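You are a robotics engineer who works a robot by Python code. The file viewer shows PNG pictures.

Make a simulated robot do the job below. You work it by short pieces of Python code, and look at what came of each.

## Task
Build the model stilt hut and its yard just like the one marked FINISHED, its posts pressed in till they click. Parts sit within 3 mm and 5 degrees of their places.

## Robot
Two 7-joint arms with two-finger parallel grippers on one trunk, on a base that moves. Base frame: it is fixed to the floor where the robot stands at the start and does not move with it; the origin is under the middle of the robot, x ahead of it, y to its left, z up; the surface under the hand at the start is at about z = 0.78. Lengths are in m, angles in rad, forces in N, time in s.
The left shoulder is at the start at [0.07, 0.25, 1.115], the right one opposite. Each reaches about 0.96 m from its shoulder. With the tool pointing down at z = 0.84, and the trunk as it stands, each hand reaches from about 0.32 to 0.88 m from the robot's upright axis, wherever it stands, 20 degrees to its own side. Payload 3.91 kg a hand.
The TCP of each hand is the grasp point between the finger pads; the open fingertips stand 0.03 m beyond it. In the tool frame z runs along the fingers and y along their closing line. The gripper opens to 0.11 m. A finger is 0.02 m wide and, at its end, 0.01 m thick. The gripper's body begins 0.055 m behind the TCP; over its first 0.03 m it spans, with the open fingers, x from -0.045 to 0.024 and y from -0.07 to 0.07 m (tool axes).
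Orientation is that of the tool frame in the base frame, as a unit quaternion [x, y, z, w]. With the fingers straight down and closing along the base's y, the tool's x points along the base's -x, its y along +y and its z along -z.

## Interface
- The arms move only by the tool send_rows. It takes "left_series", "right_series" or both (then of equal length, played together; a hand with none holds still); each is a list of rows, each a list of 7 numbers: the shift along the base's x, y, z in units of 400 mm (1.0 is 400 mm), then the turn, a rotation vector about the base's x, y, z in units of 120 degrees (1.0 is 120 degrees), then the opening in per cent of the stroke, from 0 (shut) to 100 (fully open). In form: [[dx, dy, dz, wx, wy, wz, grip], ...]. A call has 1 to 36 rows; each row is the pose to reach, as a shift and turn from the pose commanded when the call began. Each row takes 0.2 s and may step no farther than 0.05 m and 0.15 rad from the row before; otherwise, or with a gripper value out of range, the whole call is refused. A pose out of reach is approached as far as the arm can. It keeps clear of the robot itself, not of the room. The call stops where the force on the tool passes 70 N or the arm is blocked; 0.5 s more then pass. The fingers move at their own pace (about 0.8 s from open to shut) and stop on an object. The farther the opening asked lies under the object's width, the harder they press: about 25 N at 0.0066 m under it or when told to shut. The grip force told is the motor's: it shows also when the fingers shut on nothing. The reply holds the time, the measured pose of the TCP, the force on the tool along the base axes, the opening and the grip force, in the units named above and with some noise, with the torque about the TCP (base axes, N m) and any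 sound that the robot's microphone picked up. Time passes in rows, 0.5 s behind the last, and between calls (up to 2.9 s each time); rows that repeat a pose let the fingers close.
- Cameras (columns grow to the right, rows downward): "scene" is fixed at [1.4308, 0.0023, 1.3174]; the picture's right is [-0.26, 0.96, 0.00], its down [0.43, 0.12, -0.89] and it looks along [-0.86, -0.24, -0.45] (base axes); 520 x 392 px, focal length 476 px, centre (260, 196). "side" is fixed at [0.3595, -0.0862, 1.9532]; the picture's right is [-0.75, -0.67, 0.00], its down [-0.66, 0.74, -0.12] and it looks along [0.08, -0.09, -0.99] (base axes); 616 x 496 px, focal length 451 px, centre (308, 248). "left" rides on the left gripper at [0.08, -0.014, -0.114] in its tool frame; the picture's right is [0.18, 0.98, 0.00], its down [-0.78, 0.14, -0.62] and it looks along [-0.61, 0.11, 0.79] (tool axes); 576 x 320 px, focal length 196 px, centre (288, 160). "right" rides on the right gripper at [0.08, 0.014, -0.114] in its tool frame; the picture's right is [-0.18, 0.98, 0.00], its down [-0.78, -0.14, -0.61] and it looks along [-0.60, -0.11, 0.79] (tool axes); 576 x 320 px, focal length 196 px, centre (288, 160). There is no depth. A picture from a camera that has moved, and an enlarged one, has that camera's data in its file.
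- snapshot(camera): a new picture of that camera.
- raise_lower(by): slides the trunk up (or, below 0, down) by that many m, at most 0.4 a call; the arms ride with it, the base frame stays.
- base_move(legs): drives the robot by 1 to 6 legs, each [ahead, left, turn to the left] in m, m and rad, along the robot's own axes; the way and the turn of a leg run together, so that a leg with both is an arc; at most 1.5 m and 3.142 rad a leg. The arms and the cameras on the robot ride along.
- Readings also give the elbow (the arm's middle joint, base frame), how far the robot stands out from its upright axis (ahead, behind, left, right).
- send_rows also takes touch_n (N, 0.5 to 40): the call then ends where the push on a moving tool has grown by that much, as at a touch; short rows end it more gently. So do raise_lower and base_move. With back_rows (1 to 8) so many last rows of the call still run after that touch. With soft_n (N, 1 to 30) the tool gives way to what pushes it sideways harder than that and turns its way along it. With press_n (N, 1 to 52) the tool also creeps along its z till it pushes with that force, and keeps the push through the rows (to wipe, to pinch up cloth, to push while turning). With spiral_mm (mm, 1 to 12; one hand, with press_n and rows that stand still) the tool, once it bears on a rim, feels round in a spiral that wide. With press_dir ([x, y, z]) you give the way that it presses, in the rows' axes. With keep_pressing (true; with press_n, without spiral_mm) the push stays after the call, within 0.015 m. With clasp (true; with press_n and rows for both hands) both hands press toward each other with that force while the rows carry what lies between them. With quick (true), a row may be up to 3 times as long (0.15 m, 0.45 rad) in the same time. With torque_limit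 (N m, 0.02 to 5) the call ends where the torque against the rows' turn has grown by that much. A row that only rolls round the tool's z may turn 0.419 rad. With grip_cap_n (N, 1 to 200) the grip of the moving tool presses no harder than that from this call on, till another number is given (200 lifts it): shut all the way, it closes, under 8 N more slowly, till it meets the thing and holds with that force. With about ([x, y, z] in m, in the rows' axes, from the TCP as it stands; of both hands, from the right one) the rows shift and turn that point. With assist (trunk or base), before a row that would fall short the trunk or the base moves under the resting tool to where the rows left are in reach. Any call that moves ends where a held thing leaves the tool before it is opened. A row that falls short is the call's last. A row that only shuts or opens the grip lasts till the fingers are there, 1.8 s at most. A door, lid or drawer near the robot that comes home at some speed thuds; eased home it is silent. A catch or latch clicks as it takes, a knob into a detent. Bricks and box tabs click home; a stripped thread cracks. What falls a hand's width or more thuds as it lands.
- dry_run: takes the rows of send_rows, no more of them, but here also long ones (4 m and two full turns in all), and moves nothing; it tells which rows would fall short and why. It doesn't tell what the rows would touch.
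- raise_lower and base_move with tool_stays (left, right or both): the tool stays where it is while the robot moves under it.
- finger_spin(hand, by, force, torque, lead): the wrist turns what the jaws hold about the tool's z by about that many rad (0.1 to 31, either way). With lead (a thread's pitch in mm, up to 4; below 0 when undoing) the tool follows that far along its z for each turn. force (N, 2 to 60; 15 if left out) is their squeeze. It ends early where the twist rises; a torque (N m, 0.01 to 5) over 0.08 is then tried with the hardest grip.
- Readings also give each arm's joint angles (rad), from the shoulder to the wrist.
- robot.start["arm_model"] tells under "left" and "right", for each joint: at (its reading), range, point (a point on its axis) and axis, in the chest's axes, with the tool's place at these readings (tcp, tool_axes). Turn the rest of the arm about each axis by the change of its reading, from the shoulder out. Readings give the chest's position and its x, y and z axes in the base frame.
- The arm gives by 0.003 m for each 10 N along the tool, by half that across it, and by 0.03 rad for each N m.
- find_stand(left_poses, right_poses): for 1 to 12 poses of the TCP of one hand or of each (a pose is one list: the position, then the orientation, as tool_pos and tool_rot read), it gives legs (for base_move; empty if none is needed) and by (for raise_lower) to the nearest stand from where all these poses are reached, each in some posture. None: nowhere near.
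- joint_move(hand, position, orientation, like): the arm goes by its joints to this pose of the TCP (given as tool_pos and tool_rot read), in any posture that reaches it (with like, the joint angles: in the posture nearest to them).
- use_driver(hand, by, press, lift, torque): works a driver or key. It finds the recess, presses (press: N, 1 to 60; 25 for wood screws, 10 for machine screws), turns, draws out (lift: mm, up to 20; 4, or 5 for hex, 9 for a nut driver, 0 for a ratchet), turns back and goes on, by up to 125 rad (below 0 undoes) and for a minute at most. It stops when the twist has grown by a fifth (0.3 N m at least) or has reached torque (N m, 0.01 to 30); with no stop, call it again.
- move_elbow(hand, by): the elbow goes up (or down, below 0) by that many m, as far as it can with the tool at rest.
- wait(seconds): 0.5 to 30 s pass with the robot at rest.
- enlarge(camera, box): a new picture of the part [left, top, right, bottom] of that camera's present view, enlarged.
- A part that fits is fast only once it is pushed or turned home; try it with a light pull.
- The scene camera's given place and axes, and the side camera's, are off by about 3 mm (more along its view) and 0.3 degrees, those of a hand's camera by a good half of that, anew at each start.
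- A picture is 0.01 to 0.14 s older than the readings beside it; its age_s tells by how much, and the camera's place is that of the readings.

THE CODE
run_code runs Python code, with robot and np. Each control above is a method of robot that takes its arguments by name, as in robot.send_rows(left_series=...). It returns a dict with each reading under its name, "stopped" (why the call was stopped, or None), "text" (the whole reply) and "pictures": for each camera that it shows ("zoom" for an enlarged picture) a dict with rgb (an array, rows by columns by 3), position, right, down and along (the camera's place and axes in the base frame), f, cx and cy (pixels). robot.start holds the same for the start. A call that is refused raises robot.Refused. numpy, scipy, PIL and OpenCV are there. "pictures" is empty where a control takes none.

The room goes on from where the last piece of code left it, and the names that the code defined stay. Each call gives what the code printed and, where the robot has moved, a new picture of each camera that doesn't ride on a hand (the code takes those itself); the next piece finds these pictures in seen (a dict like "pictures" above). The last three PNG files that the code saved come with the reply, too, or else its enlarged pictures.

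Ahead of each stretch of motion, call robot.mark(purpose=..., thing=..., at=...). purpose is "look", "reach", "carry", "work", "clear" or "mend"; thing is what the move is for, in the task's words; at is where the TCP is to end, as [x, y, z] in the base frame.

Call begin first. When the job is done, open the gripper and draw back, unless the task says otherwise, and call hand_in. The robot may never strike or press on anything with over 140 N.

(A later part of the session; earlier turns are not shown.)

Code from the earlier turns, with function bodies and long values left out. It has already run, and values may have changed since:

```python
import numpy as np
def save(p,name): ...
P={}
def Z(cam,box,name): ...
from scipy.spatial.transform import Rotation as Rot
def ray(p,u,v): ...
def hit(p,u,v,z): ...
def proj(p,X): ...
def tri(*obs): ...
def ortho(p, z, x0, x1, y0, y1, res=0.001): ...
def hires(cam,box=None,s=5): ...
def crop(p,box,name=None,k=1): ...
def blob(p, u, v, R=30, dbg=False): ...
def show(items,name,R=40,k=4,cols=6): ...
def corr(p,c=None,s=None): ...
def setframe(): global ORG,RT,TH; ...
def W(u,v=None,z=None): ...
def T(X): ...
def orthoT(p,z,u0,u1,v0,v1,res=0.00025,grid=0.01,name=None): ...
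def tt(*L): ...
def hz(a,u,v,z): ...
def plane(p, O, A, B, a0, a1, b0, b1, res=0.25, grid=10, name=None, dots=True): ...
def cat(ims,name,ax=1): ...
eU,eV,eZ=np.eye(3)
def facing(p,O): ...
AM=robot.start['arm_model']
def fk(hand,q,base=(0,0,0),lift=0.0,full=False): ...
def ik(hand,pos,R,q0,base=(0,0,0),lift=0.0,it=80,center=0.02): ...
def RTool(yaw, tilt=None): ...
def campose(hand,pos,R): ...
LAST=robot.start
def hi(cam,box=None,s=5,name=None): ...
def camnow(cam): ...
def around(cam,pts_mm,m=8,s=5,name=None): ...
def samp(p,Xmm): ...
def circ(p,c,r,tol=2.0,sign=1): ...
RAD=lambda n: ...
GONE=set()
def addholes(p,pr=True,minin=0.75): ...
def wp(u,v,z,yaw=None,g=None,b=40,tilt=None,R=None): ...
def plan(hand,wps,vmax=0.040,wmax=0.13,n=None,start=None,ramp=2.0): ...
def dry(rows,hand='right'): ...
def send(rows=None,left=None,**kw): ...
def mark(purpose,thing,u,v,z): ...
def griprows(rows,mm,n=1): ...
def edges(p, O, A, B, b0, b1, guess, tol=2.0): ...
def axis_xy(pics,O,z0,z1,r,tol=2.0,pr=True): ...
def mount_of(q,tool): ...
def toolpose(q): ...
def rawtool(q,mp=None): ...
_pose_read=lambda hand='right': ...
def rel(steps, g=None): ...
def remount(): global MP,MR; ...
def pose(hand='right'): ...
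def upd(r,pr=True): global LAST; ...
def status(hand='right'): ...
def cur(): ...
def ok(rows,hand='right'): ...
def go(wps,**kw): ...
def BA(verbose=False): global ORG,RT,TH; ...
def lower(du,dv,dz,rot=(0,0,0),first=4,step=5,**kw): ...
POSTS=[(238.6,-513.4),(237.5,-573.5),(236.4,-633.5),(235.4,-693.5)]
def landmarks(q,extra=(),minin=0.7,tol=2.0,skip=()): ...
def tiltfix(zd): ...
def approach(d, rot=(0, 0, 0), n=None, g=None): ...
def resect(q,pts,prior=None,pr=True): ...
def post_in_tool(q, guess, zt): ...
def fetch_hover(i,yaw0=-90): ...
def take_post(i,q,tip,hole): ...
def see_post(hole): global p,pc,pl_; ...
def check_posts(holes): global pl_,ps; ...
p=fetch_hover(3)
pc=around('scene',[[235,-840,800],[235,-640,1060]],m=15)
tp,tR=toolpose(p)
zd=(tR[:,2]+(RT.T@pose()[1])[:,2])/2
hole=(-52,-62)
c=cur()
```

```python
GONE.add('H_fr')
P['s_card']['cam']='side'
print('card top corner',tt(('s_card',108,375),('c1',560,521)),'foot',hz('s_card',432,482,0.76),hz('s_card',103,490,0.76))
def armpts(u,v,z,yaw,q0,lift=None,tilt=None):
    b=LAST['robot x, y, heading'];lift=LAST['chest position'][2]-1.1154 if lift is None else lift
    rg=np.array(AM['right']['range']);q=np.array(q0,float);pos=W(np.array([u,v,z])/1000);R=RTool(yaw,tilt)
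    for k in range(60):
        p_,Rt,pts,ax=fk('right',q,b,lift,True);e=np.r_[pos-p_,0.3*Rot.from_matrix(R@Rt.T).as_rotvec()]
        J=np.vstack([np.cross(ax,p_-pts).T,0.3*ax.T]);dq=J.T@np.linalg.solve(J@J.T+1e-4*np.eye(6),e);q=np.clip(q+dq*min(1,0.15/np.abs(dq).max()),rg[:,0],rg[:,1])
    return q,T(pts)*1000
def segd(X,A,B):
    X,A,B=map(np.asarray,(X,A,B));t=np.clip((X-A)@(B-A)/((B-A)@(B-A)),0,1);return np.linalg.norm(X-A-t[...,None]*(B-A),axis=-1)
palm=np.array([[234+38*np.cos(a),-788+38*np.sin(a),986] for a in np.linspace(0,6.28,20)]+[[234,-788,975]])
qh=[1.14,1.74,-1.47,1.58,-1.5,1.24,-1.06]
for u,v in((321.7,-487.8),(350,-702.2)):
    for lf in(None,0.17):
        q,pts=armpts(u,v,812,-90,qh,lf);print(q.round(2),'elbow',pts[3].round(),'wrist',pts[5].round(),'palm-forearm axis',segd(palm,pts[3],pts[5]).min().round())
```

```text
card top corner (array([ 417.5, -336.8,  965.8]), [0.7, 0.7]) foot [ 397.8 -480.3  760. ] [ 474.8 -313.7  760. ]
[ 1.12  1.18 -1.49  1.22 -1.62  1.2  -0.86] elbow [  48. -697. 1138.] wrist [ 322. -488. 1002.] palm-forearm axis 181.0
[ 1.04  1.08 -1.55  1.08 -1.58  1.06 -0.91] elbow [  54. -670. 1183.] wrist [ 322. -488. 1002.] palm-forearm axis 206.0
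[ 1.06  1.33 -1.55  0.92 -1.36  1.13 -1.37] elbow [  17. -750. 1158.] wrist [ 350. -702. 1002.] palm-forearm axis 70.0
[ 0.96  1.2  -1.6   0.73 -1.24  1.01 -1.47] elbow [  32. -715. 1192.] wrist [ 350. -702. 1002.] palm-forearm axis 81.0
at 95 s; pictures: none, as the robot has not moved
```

```python
c=cur();mark('clear','post',c[0],c[1],1000)
send(rel([(0,0,0)],44))
upd(robot.raise_lower(by=0.07))
c=cur()
mark('reach','floor beam',321.7,-487.8,812)
go([wp(c[0]+25,c[1]-40,1020,-90,b=40),wp(321.7,-487.8,960,-91,b=60),wp(321.7,-487.8,850,-91)])
p=hi('right',[100,0,480,200],5)
RACKH=[((*POSTS[j],799.6),6.25,1) for j in range(4)]
resect(p,landmarks(p,minin=0.6,tol=3,extra=RACKH))
check_posts([(52,62),(-52,62),(52,-62),(-52,-62)]);save(crop(p,[0,0,1900,1000],None,0.6),'t1.png')
```

```text
t 95.7 | T [-51.9 -62.6 932.1] yaw -89.78 zdir [-0.0007  0.0033 -1.    ] | F [ 0.3 -0.7  0.3] tq [-0.01 -0.    0.  ] w 0.0437 gf 0.2 | q [ 1.27  0.45 -1.44  1.79 -1.83  1.62  0.41] elb z 1.1078
t 97.2 | T [-52.2 -60.5 998.9] yaw -89.72 zdir [-0.0024  0.0001 -1.    ] | F [-0.1 -0.3 -1. ] tq [-0.03 -0.02  0.01] w 0.0437 gf 0.1 | q [ 1.28  0.45 -1.44  1.79 -1.83  1.62  0.41] elb z 1.1783
t 102.1 | T [ 322.9 -491.3  852.6] yaw -91.17 zdir [ 0.0033  0.0037 -1.    ] | F [-0.2  0.5 -0.2] tq [0.02 0.03 0.01] w 0.0437 gf 0.0 | q [ 1.04  1.16 -1.44  1.19 -1.64  1.16 -0.86] elb z 1.1911
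right resect n 3 rms 0.35 d [-0.66 -0.48 -0.02] [ 0.048  0.035 -0.095] -> tool [ 322.43 -490.67  852.3 ] yaw -91.07 zdir [ 0.0029  0.0046 -1.    ]
left resect n 6 rms 0.32 d [ 0.4   0.4  -0.15] [ 0.076  0.011 -0.059] 
(52, 62) low [ 0.8173 -0.8036] high [ 0.1662 -0.2191]
(-52, 62) low [ 0.0501 -0.3156] high [ 0.2796 -0.5313]
(52, -62) low [-0.5734 -0.8234] high [ 0.1839 -0.1701]
(-52, -62) low [ 0.0259 -0.2843] high [ 0.1531 -0.3014]
at 102 s; pictures: scene, side, t2.png, t1.png
```

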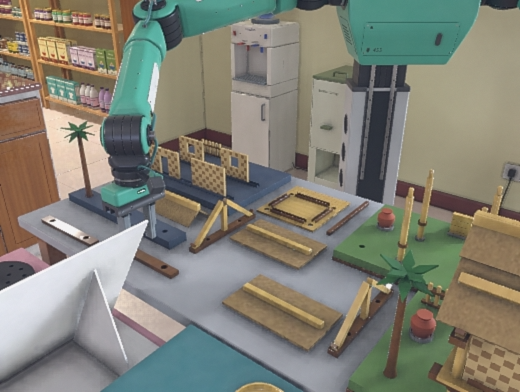

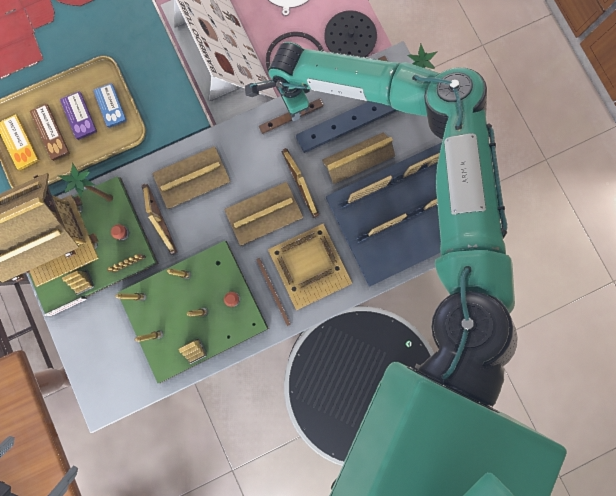

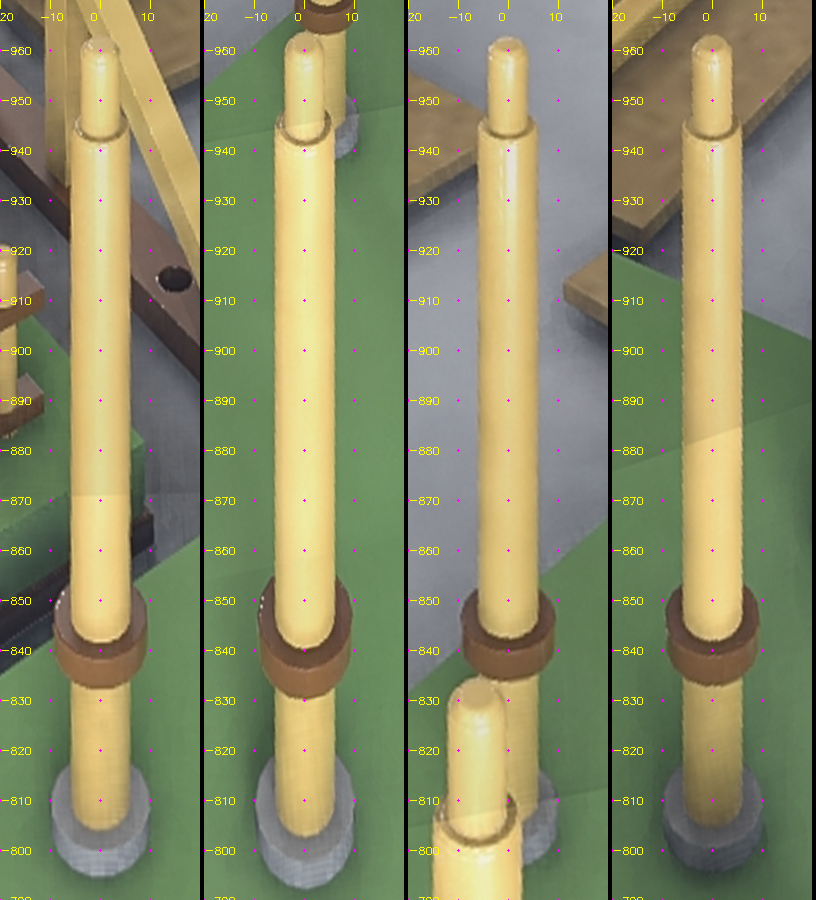

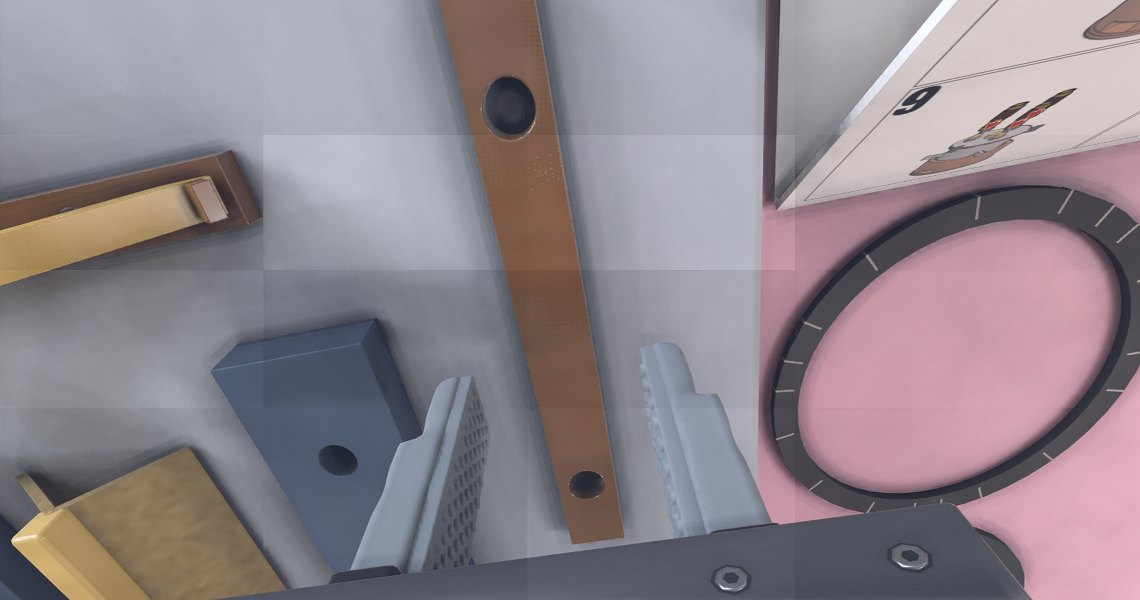

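```python
def yaw_of(tR): return np.degrees(np.arctan2(-tR[1,0],-tR[0,0]))
def down_to(q,u,v,z,yaw,grip=0,**kw):
    tp,tR=toolpose(q);R2=RT.T@pose()[1];zd=(tR[:,2]+R2[:,2])/2;dy=(yaw-yaw_of(tR)+180)%360-180
    rows=approach((u-tp[0],v-tp[1],z-tp[2]),(*tiltfix(zd),dy))
    return send(griprows(rows,grip) if grip is not None else rows,**kw)
down_to(p,321.75,-485,812.5,-91.02)
assert LAST['right_width']>0.015
pg=hi('right',[150,0,420,200],5);GONE|={'B1_l','B1_r'}
tp,tR=toolpose(pg);print(tp)
for h in((322.8,-425.8),(320.6,-549.8)): print(circ(pg,[*h,789.7],6.75,2.5))
mark('carry','floor beam',52,3,879);c=cur()
go([wp(c[0],c[1],905,-91,b=40),wp(215,-340,1015,-90.5,b=80),wp(52,3,1030,-90,b=25),wp(52,3,1000,-90)],ramp=3)
p=hi('right',[60,0,520,200],5);save(crop(p,[0,0,2300,1000],None,0.5),'t1.png');save(pg,'t2.png')
```

```text
t 104.0 | T [ 322.3 -483.2  811.1] yaw -91.17 zdir [-0.004   0.0033 -1.    ] | F [-1.4  0.8  2. ] tq [0.01 0.   0.01] w 0.0209 gf 25.2 | q [ 0.99  1.1  -1.44  1.11 -1.63  1.1  -0.88] elb z 1.1721
[ 322.3105 -483.1523  811.094 ]
(array([ 323.4805, -424.7523,  789.7   ]), np.float64(6.798844496370313), np.float64(0.9027777777777778))
(array([ 321.1297, -549.691 ,  789.7   ]), np.float64(6.502141222772334), np.float64(0.2777777777777778))
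t 109.2 | T [  52.1    4.6 1001.5] yaw -89.69 zdir [ 0.0034  0.0018 -1.    ] | F [ 0.2  0.5 -0.3] tq [-0.03 -0.    0.05] w 0.0208 gf 25.5 | q [ 1.33  0.35 -1.42  1.37 -1.82  1.59  0.1 ] elb z 1.1924
at 109 s; pictures: scene, side, t1.png, t2.png
```

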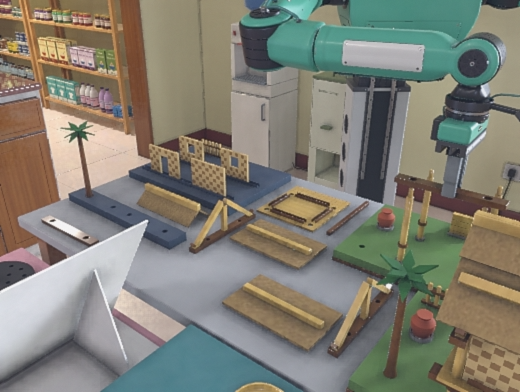

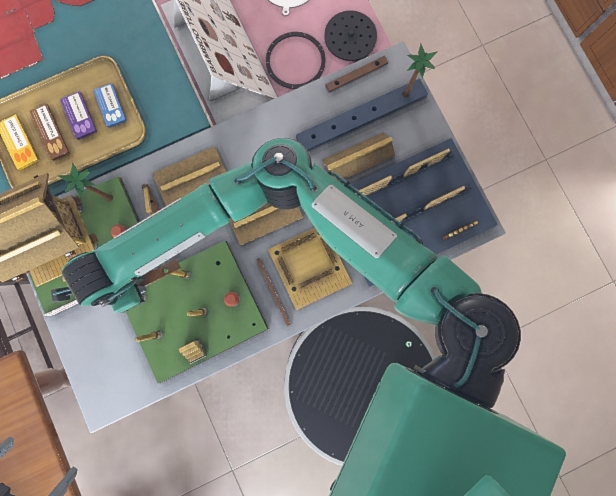

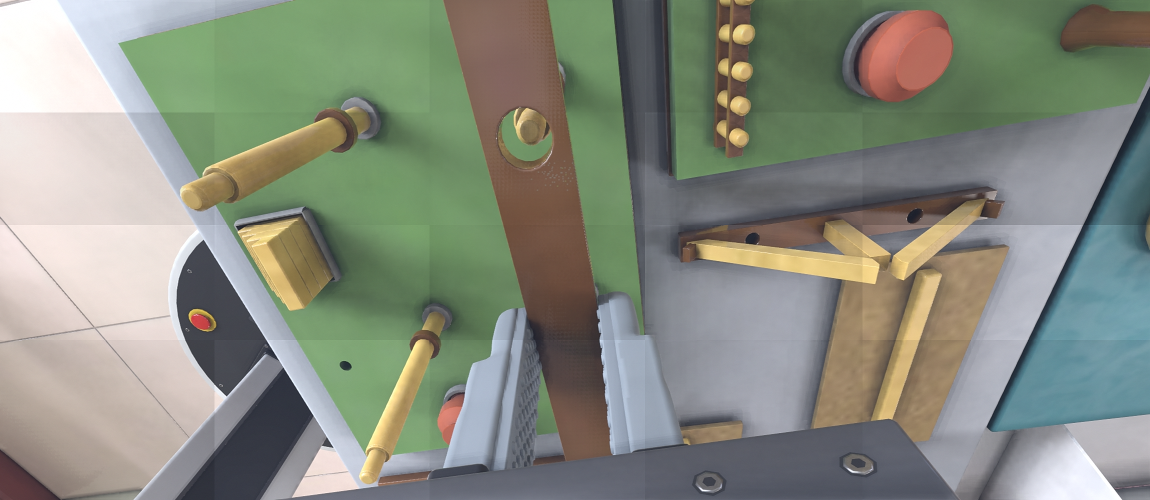

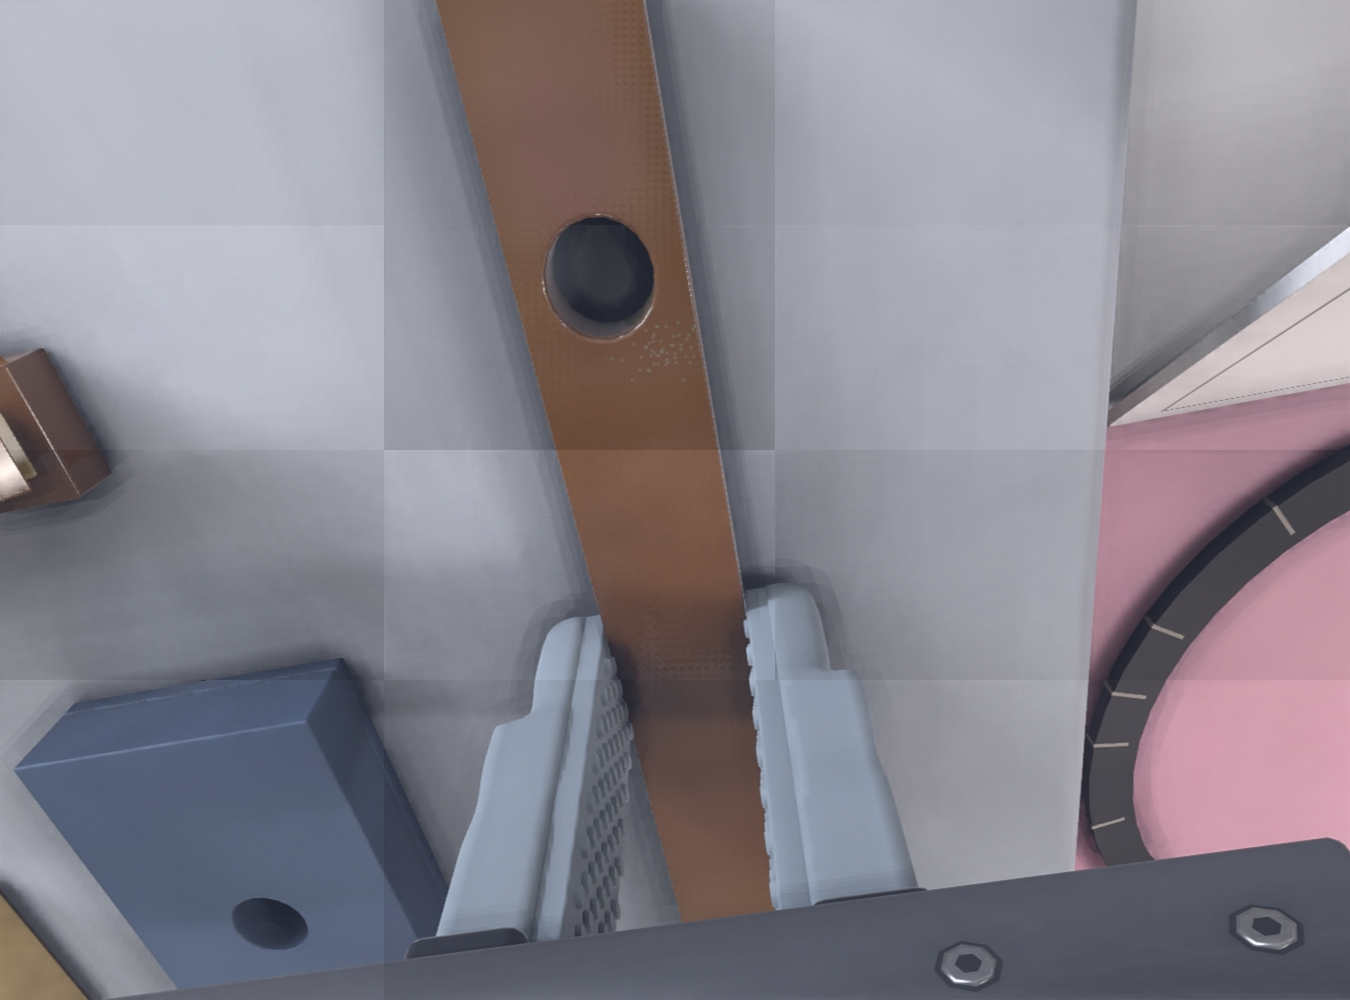

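```python
HUT=[(52,62),(-52,62),(52,-62),(-52,-62)]
def fresh_left():
    q=around('left',[[-60,-70,805],[60,70,805],[-60,70,805],[52,92,990],[-52,92,990],[52,-92,990],[-52,-92,990],[60,-70,805],[-135,-160,805],[45,-145,805]],s=6)
    resect(q,landmarks(q,tol=3,minin=0.6,extra=[((*h,961),2.7,0) for h in HUT]));return q
pl_=fresh_left()
ps=around('side',[[-60,-95,980],[60,95,980],[-60,95,980],[60,-95,980]],s=6,m=5)
pc=around('scene',[[52,-95,930],[52,95,1000],[-52,-95,1000],[-52,95,1000]],s=6,m=5)
resect(p,landmarks(p,minin=0.6,tol=2,extra=[((*h,961),2.7,0) for h in HUT]))
zt=toolpose(p)[0][2]-21.4;print('beam top',zt)
for q in(p,pl_,ps,pc):
    for h in((52,62),(52,-62)):
        f=circ(q,[*h,zt],6.75,2.5,0)
        if f is not None and f[2]>0.4: print(q['cam'],h,(f[0][:2]-h).round(2),round(f[1],2),round(f[2],2))
cat([np.hstack([plane(q,[52,0,zt],-eV,eU,-100,100,-18,18,0.16,10)]) for q in(p,pl_,ps,pc)],'t1',0)
cat([plane(p,[*h,961],-eV,eU,-12,12,-12,12,0.08,2) for h in HUT],'t2')
```

```text
left resect n 9 rms 0.24 d [ 1.41  0.37 -0.06] [0.05 0.14 0.07] 
right resect n 4 rms 0.71 d [ 0.3  -0.72  0.16] [-0.085  0.01  -0.205] -> tool [  52.44    4.8  1001.05] yaw -89.52 zdir [ 0.0011  0.0007 -1.    ]
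beam top 979.6494861422508
right (52, 62) [0.38 0.99] 6.84 0.72
left (52, 62) [-0.86  1.52] 6.92 0.83
left (52, -62) [0.7 1.4] 6.81 0.83
side (52, -62) [ 0.02 -0.4 ] 5.61 0.61
scene (52, 62) [0.73 0.85] 6.76 0.86
scene (52, -62) [1.52 1.06] 6.67 0.74
at 109 s; pictures: t1.png, t2.png
```

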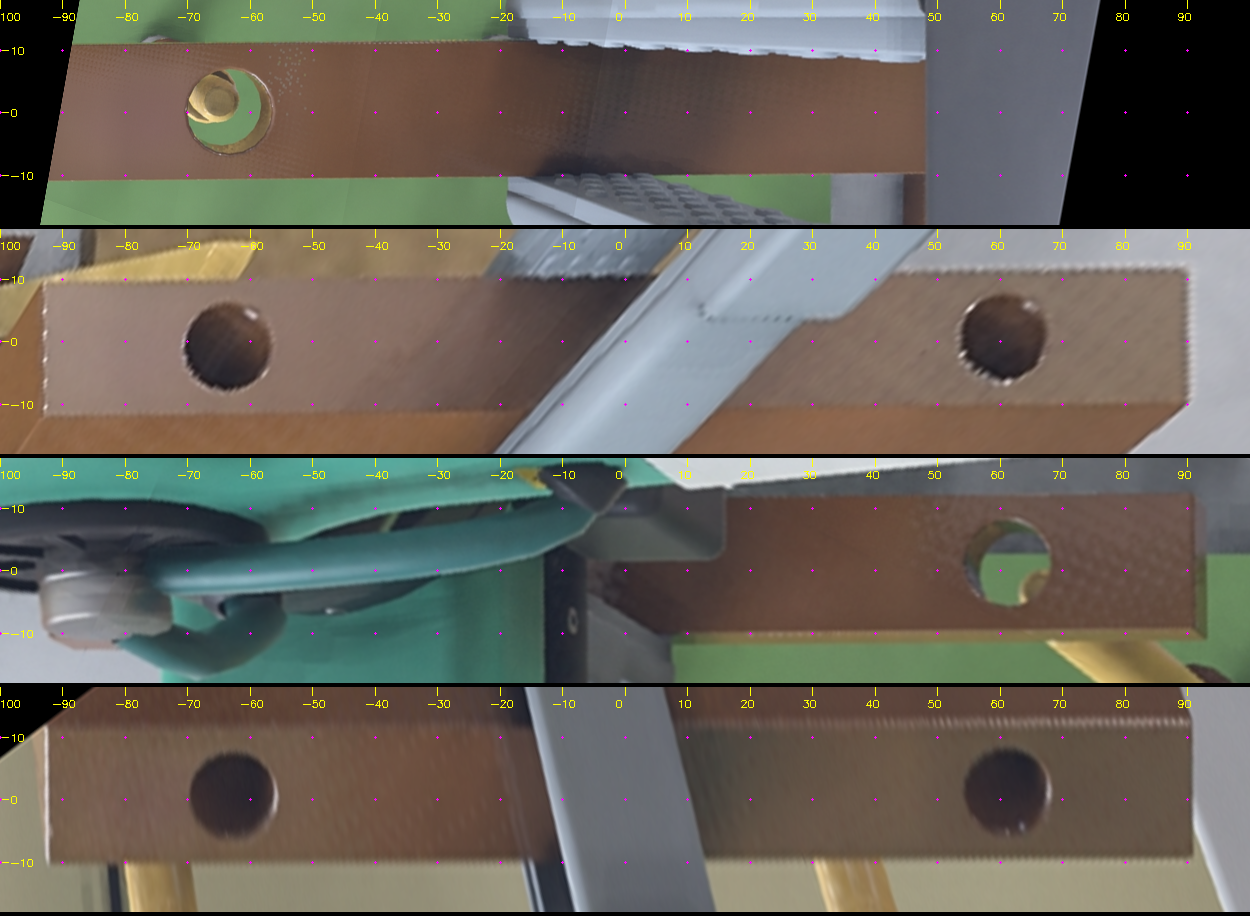

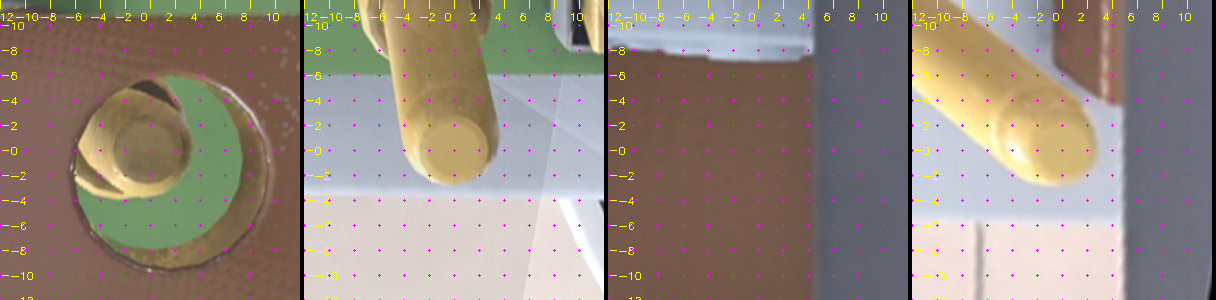

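```python
lower(-0.85,-1.0,-21,(0,0,-0.42),first=4,step=5.5,touch_n=4)
def see_beam(u0,dz=21.4,show=True):
    global p,pl_,ps,pc
    p=hi('right',[60,0,520,200],5);pl_=fresh_left()
    ps=around('side',[[-60,-95,980],[60,95,980],[-60,95,980],[60,-95,980]],s=6,m=5)
    pc=around('scene',[[52,-95,930],[52,95,1000],[-52,-95,1000],[-52,95,1000]],s=6,m=5)
    resect(p,landmarks(p,minin=0.6,tol=2,extra=[((*h,961),2.7,0) for h in HUT]))
    zt=toolpose(p)[0][2]-dz;print('beam top',zt)
    for q in(p,pl_,ps,pc):
        for h in((u0,62),(u0,-62)):
            f=circ(q,[*h,zt],6.75,2.5,0)
            if f is not None and f[2]>0.4: print(q['cam'],h,(f[0][:2]-h).round(2),round(f[1],2),round(f[2],2))
    cat([np.hstack([plane(q,[u0,0,zt],-eV,eU,-100,100,-18,18,0.16,10)]) for q in(p,pl_,ps,pc)],'t1',0)
see_beam(52)
```

```text
t 110.4 | T [ 50.6   2.6 980.6] yaw -90.12 zdir [ 0.0028  0.0009 -1.    ] | F [-0.1  0.4 -0.3] tq [-0.    0.01 -0.02] w 0.0208 gf 24.5 | q [ 1.3   0.35 -1.43  1.37 -1.83  1.56  0.11] elb z 1.1807
left resect n 7 rms 0.19 d [1.47 0.25 0.11] [0.039 0.125 0.077] 
right resect n 4 rms 0.72 d [ 0.2  -0.12  0.36] [-0.13  -0.022 -0.16 ] -> tool [ 50.67   2.21 980.47] yaw -90.01 zdir [ 0.0004 -0.001  -1.    ]
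beam top 959.0714543317875
right (52, 62) [-0.87 -1.92] 6.37 0.56
left (52, 62) [-2.17 -1.25] 6.84 0.71
left (52, -62) [-1.67 -1.69] 6.54 0.67
side (52, -62) [-0.45 -0.97] 6.33 0.67
scene (52, -62) [-0.95 -2.24] 6.18 0.47
at 110 s; pictures: scene, side, t1.png
```

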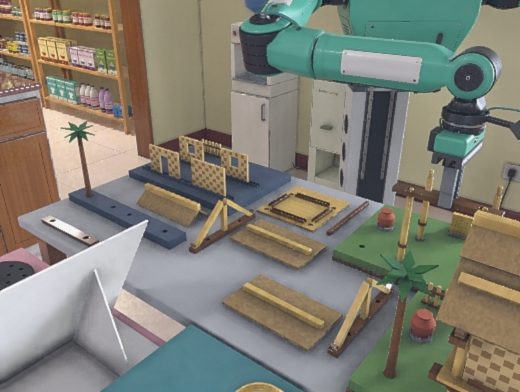

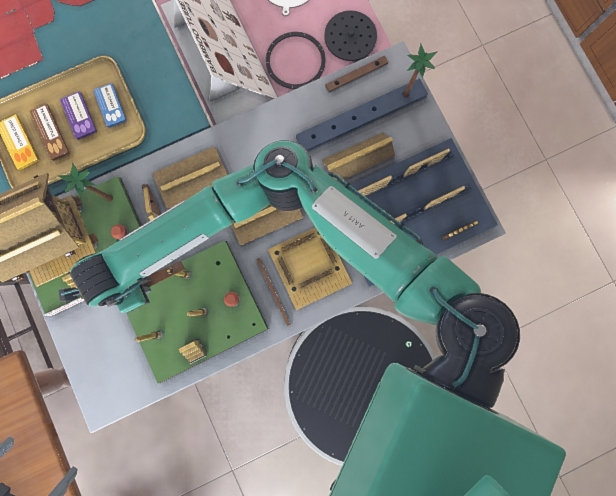

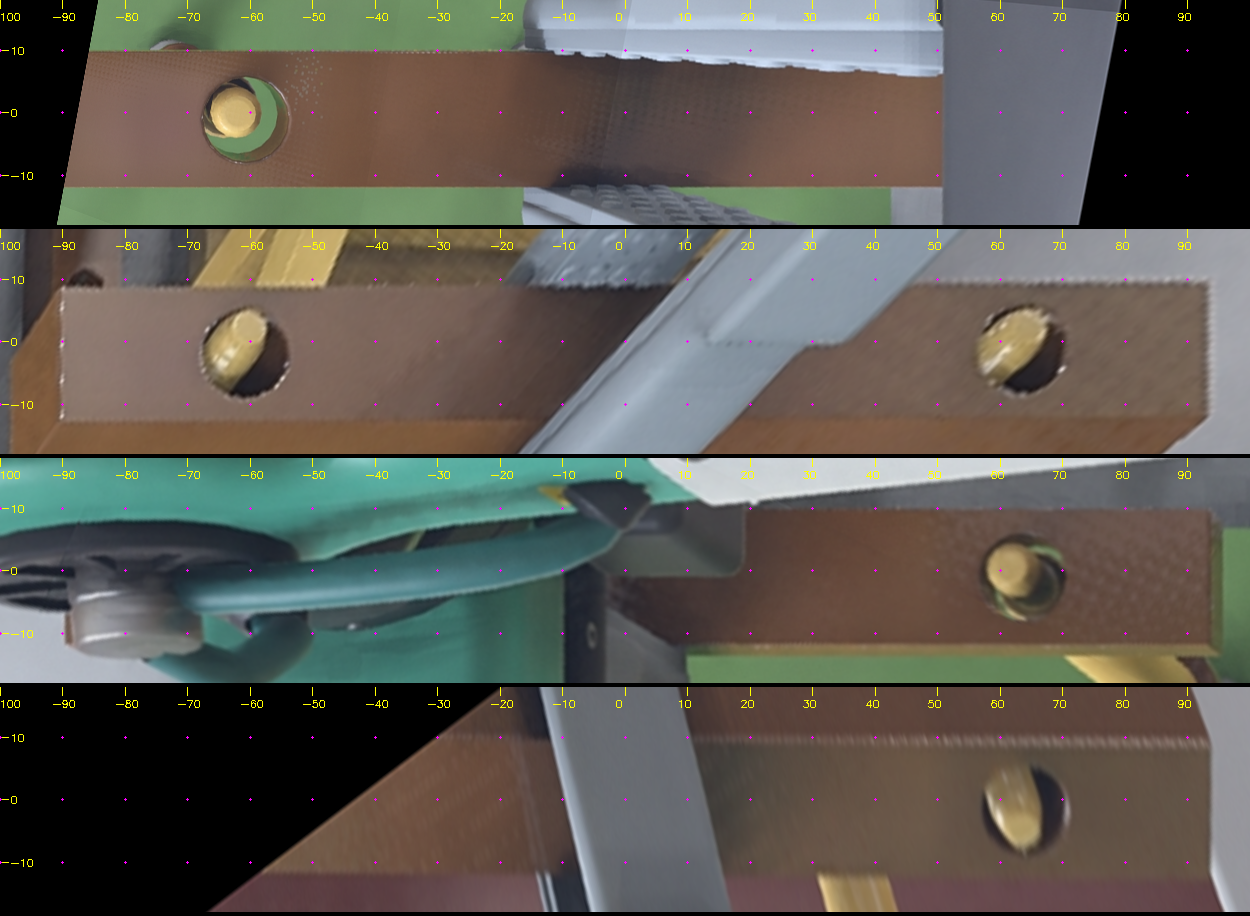

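```python
send(rel([(1.0,1.4,-1),(1.0,1.4,-2),(1.0,1.4,-4),(1.0,1.4,-7),(1.0,1.4,-10)]),touch_n=3)
see_beam(52)
```

```text
t 111.9 | T [ 51.2   3.9 969.4] yaw -90.18 zdir [ 0.0033 -0.0001 -1.    ] | F [ 0.3 -0.2  0.9] tq [-0.01 -0.03  0.02] w 0.0208 gf 25.0 | q [ 1.29  0.34 -1.44  1.36 -1.84  1.54  0.1 ] elb z 1.1739
left resect n 9 rms 0.27 d [ 1.35  0.49 -0.06] [0.06  0.147 0.066] 
right resect n 4 rms 0.79 d [0.92 0.54 0.24] [-0.069  0.032 -0.209] -> tool [ 52.07   3.06 969.65] yaw -90.00 zdir [ 0.0013 -0.001  -1.    ]
beam top 948.2470223907804
right (52, 62) [0.38 0.38] 5.92 0.61
left (52, 62) [-0.52 -0.3 ] 6.88 0.58
left (52, -62) [-0.26 -0.41] 6.77 0.49
side (52, -62) [ 0.43 -0.87] 6.75 0.5
at 112 s; pictures: scene, side, t1.png
```

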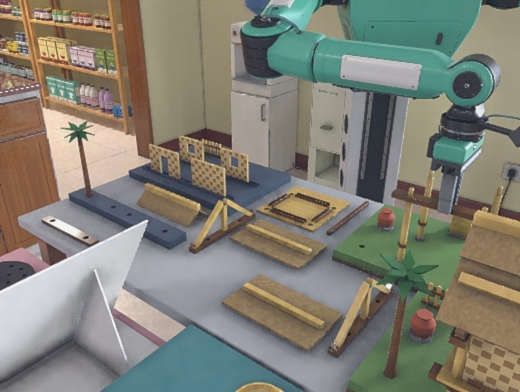

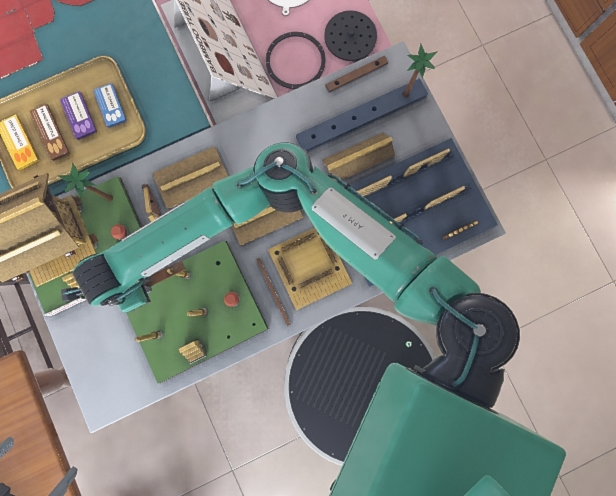

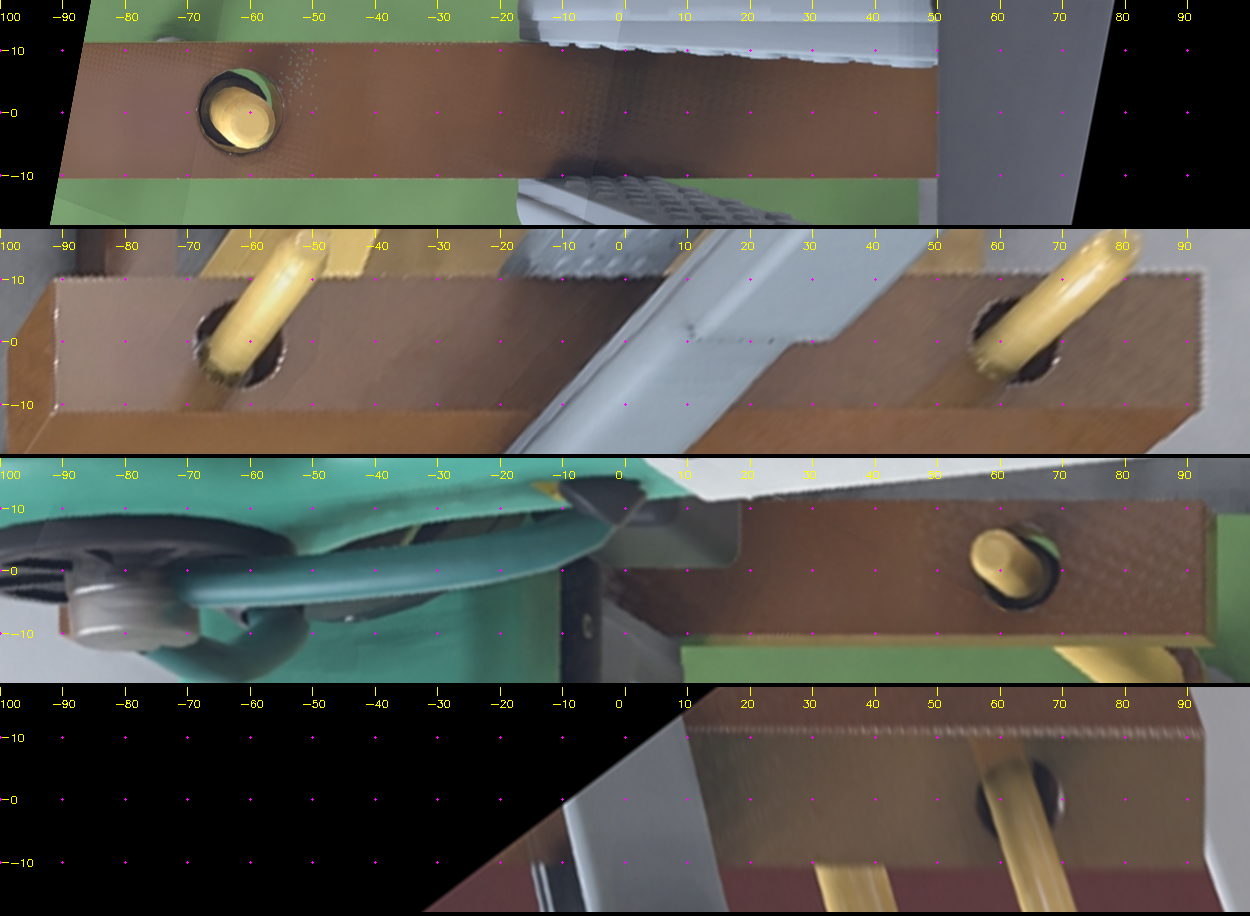

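```python
lower(-0.2,0.4,-94,first=6,step=8,touch_n=6)
pl_=fresh_left();pc=around('scene',[[52,-95,820],[52,95,1040],[-52,-95,1000],[-52,95,1000]],s=5,m=10)
save(pc,'t1.png');plane(pl_,[41,0,0],-eV,eZ,-100,100,820,900,0.2,10,'t2')
```

```text
t 116.5 | T [ 51.    3.5 879. ] yaw -90.13 zdir [ 0.0024  0.0015 -1.    ] | F [0.3 0.4 0.1] tq [ 0.   -0.01  0.01] w 0.0208 gf 24.6 | q [ 1.18  0.3  -1.49  1.25 -1.92  1.41  0.05] elb z 1.1368
   >> stopped in row 12 (right hand): the force on the tool changed by as much as was asked; the commanded pose now lies on the row's line, as far along as the tool got
left resect n 10 rms 0.30 d [ 1.74  0.56 -0.07] [0.069 0.119 0.051]
at 116 s; pictures: scene, side, t1.png, t2.png
```

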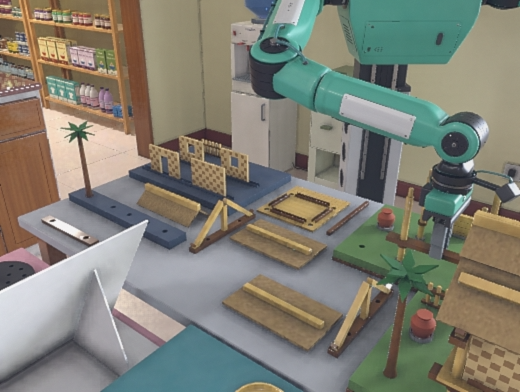

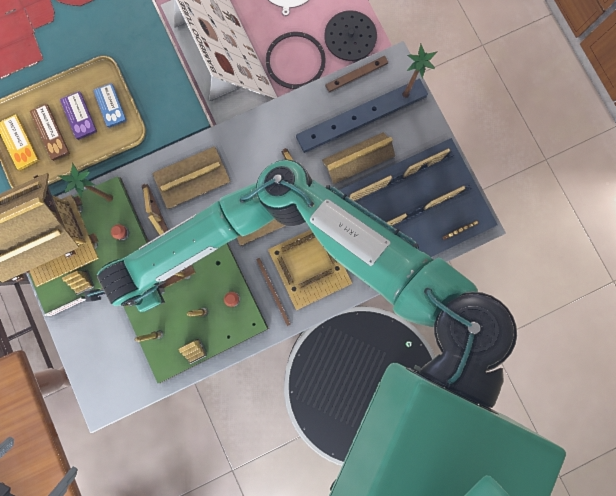

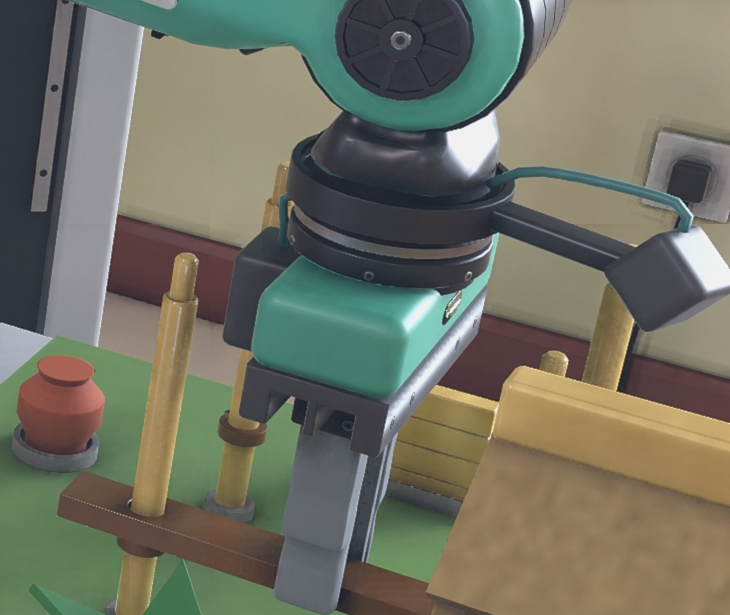

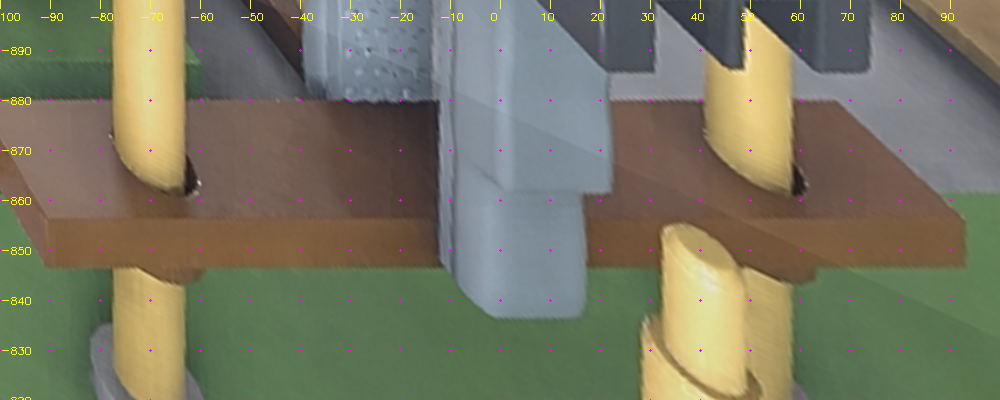

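```python
c=cur();mark('clear','floor beam',c[0],c[1],1010)
send(rel([(0,0,0)],44))
mark('reach','floor beam',350,-699,812)
go([wp(c[0],c[1],1035,-90,b=30),wp(350,-699,1010,-89.2,b=70),wp(350,-699,855,-89.2)])
p=hi('right',[100,0,480,200],5)
resect(p,landmarks(p,minin=0.6,tol=3,extra=RACKH))
pc=around('scene',[[350,-800,790],[200,-700,1200],[234,-840,990]],s=4,m=10);save(pc,'t1.png')
q,pts=armpts(350,-699,812,-89.2,LAST['right_joint angles']);print(segd(palm,pts[3],pts[5]).min(),pts[3],T(np.array(LAST['right_elbow']))*1000)
```

```text
t 117.0 | T [ 51.    3.5 878.9] yaw -90.13 zdir [ 0.0024 -0.0002 -1.    ] | F [-0.2 -0.3 -0.6] tq [0.01 0.01 0.02] w 0.0437 gf 0.1 | q [ 1.18  0.3  -1.49  1.25 -1.92  1.41  0.05] elb z 1.1368
t 123.6 | T [ 350.7 -697.5  855.2] yaw -89.04 zdir [-0.0033 -0.0047 -1.    ] | F [-0.1 -0.   1.2] tq [0.04 0.03 0.03] w 0.0437 gf 0.0 | q [ 0.95  1.3  -1.44  0.89 -1.39  1.1  -1.39] elb z 1.2109
right resect n 4 rms 0.52 d [-0.36  0.55  1.  ] [-0.198 -0.022 -0.155] -> tool [ 350.06 -698.85  855.07] yaw -88.93 zdir [-0.0058 -0.0077 -1.    ]
80.25981193194653 [  27.4113 -720.776  1182.8832] [  17.9763 -744.814  1210.9   ]
at 124 s; pictures: scene, side, t1.png
```

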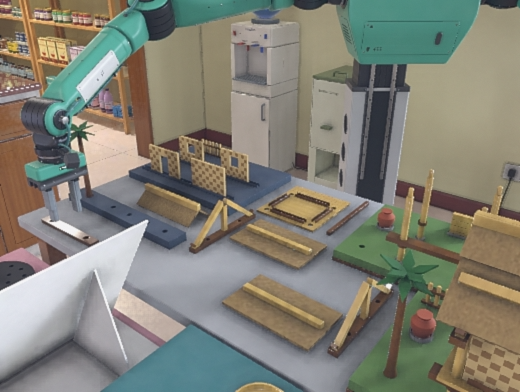

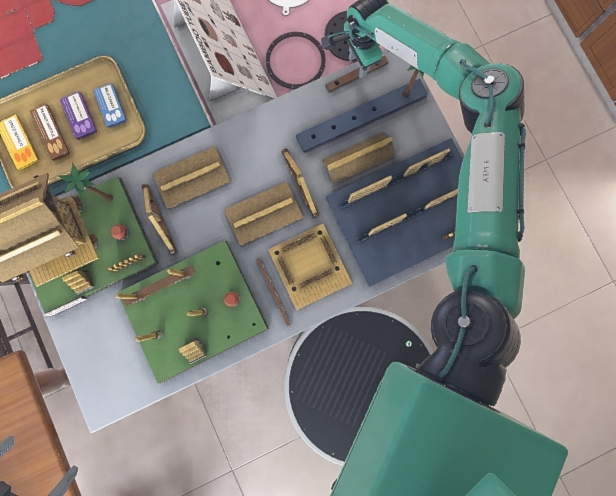

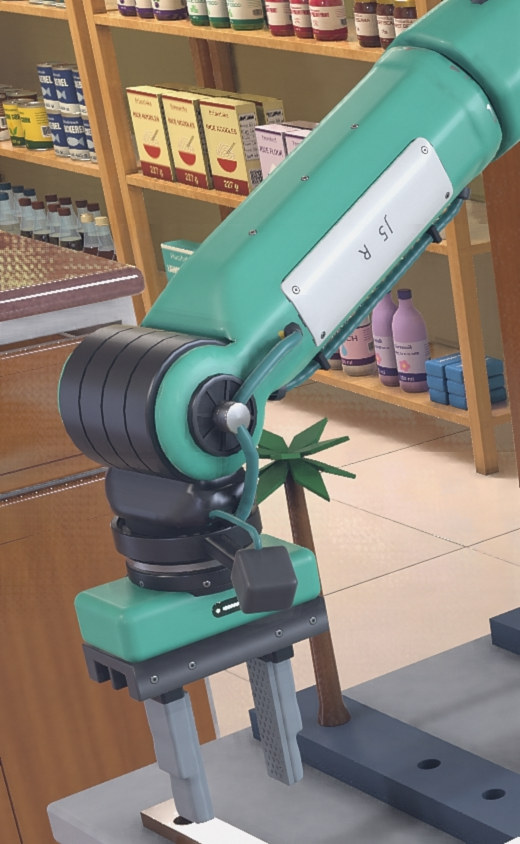

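```python
down_to(p,349.95,-699,813,-89.17)
assert LAST['right_width']>0.015
GONE|={'B2_l','B2_r'};zg=cur()[2]
mark('carry','floor beam',-52,3,879);c=cur()
go([wp(c[0],c[1],905,-89.2,b=40),wp(260,-440,1020,-89.6,b=100),wp(-52,3,1030,-90,b=25),wp(-52,3,1000,-90)],ramp=3)
see_beam(-52,zg-789.7)
```

```text
t 125.2 | T [ 351.1 -699.5  813. ] yaw -89.65 zdir [ 0.0041  0.0043 -1.    ] | F [0.6 0.4 0.2] tq [ 0.02  0.02 -0.01] w 0.021 gf 25.0 | q [ 0.88  1.23 -1.44  0.78 -1.33  1.04 -1.44] elb z 1.1851
t 131.7 | T [-52.7   3.4 998.5] yaw -89.60 zdir [-0.001   0.0028 -1.    ] | F [-0.3  0.8  0.1] tq [-0.03 -0.04 -0.02] w 0.021 gf 25.0 | q [ 1.31  0.3  -1.45  1.59 -1.82  1.61  0.36] elb z 1.182
left resect n 7 rms 0.30 d [ 1.17  0.78 -0.06] [0.079 0.157 0.079] 
right resect n 6 rms 0.59 d [0.16 1.19 0.28] [ 0.177 -0.036 -0.201] -> tool [-52.81   2.68 998.71] yaw -89.47 zdir [-0.003   0.0063 -1.    ]
beam top 975.4300186314188
right (-52, 62) [-0.99  1.54] 6.08 0.71
left (-52, 62) [-0.39  0.4 ] 6.83 0.75
left (-52, -62) [ 1.28 -0.11] 6.82 0.74
side (-52, -62) [ 0.11 -0.  ] 6.14 0.51
scene (-52, 62) [-3.83  0.96] 6.95 0.9
scene (-52, -62) [-2.5   0.59] 6.72 0.62
at 132 s; pictures: scene, side, t1.png
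```

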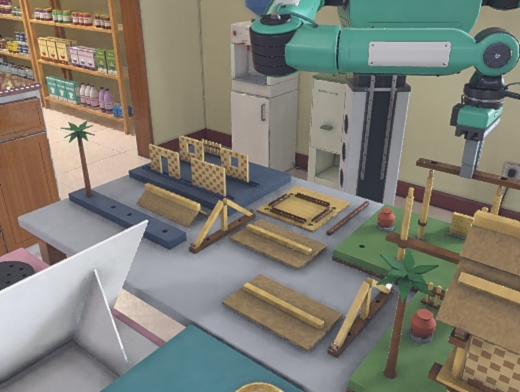

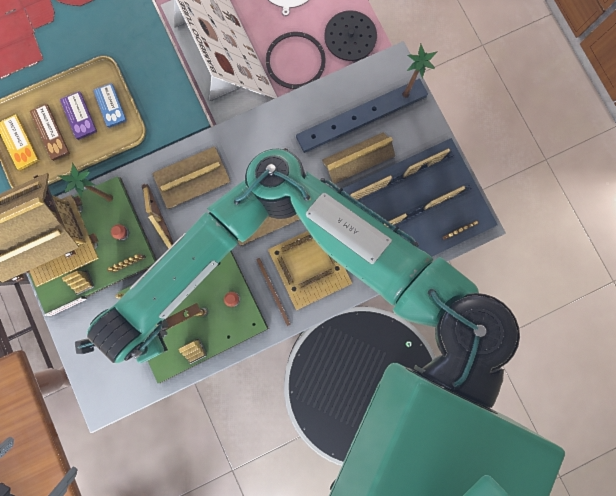

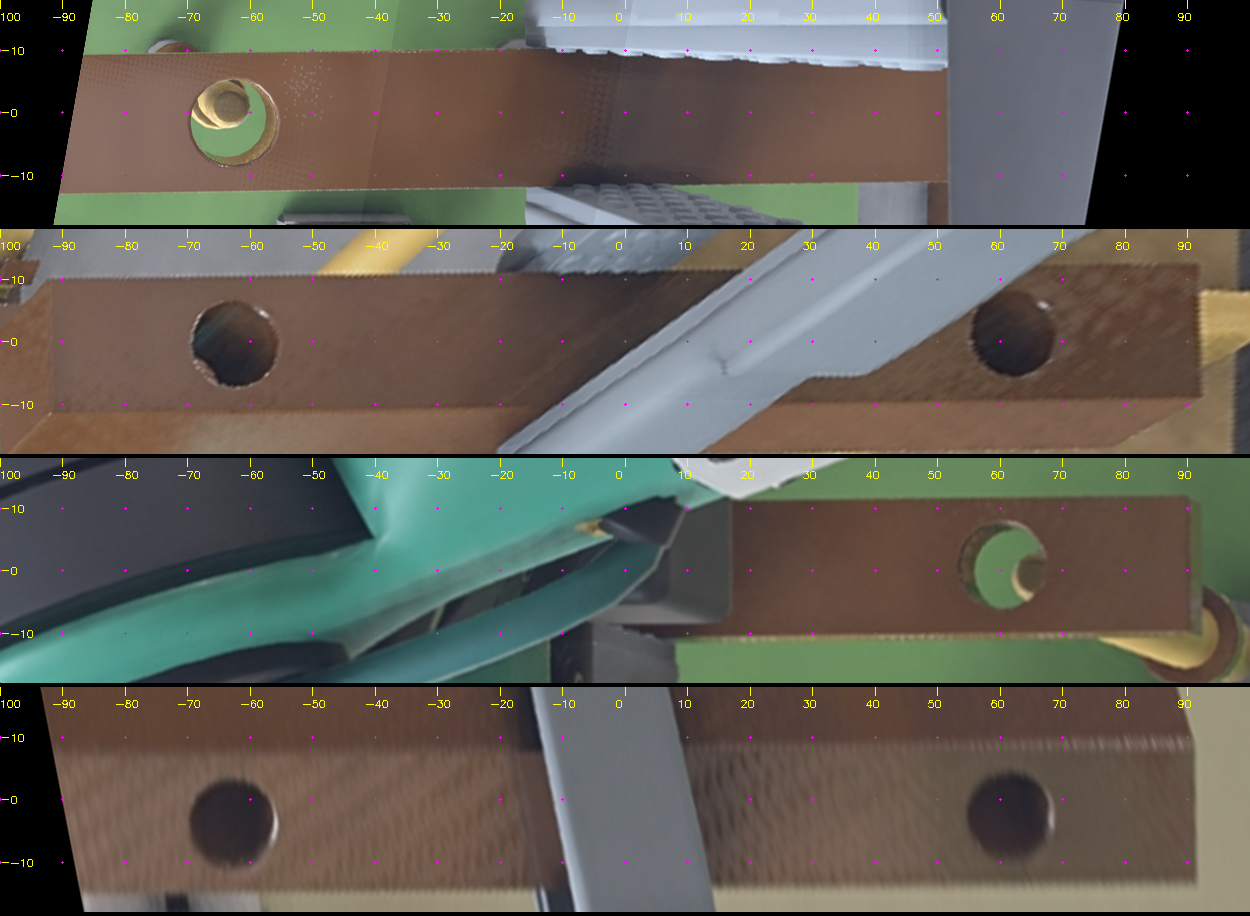

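```python
lower(0.6,-0.1,-18,(0,0,-0.7),first=3,step=5,touch_n=4)
see_beam(-52,22.3)
```

```text
t 132.9 | T [-53.1   3.6 982.4] yaw -90.41 zdir [ 0.0013 -0.0043 -1.    ] | F [ 0.3  0.9 -0.7] tq [-0.01 -0.01 -0.04] w 0.021 gf 24.7 | q [ 1.29  0.3  -1.47  1.58 -1.84  1.59  0.37] elb z 1.1714
left resect n 6 rms 0.31 d [ 1.05  0.7  -0.09] [0.078 0.17  0.085] 
right resect n 4 rms 0.48 d [ 0.18 -0.31  0.72] [-0.158  0.09  -0.144] -> tool [-52.85   2.97 981.85] yaw -90.25 zdir [ 0.0005 -0.007  -1.    ]
beam top 959.5480338924062
right (-52, 62) [-0.79  0.21] 6.33 0.53
left (-52, 62) [-0.11  0.04] 6.86 0.88
left (-52, -62) [1.4  1.19] 6.15 0.43
side (-52, 62) [-1.41 -0.55] 6.45 0.4
side (-52, -62) [ 0.01 -0.9 ] 5.68 0.56
scene (-52, 62) [-0.51 -1.56] 5.58 0.47
at 133 s; pictures: scene, side, t1.png
```

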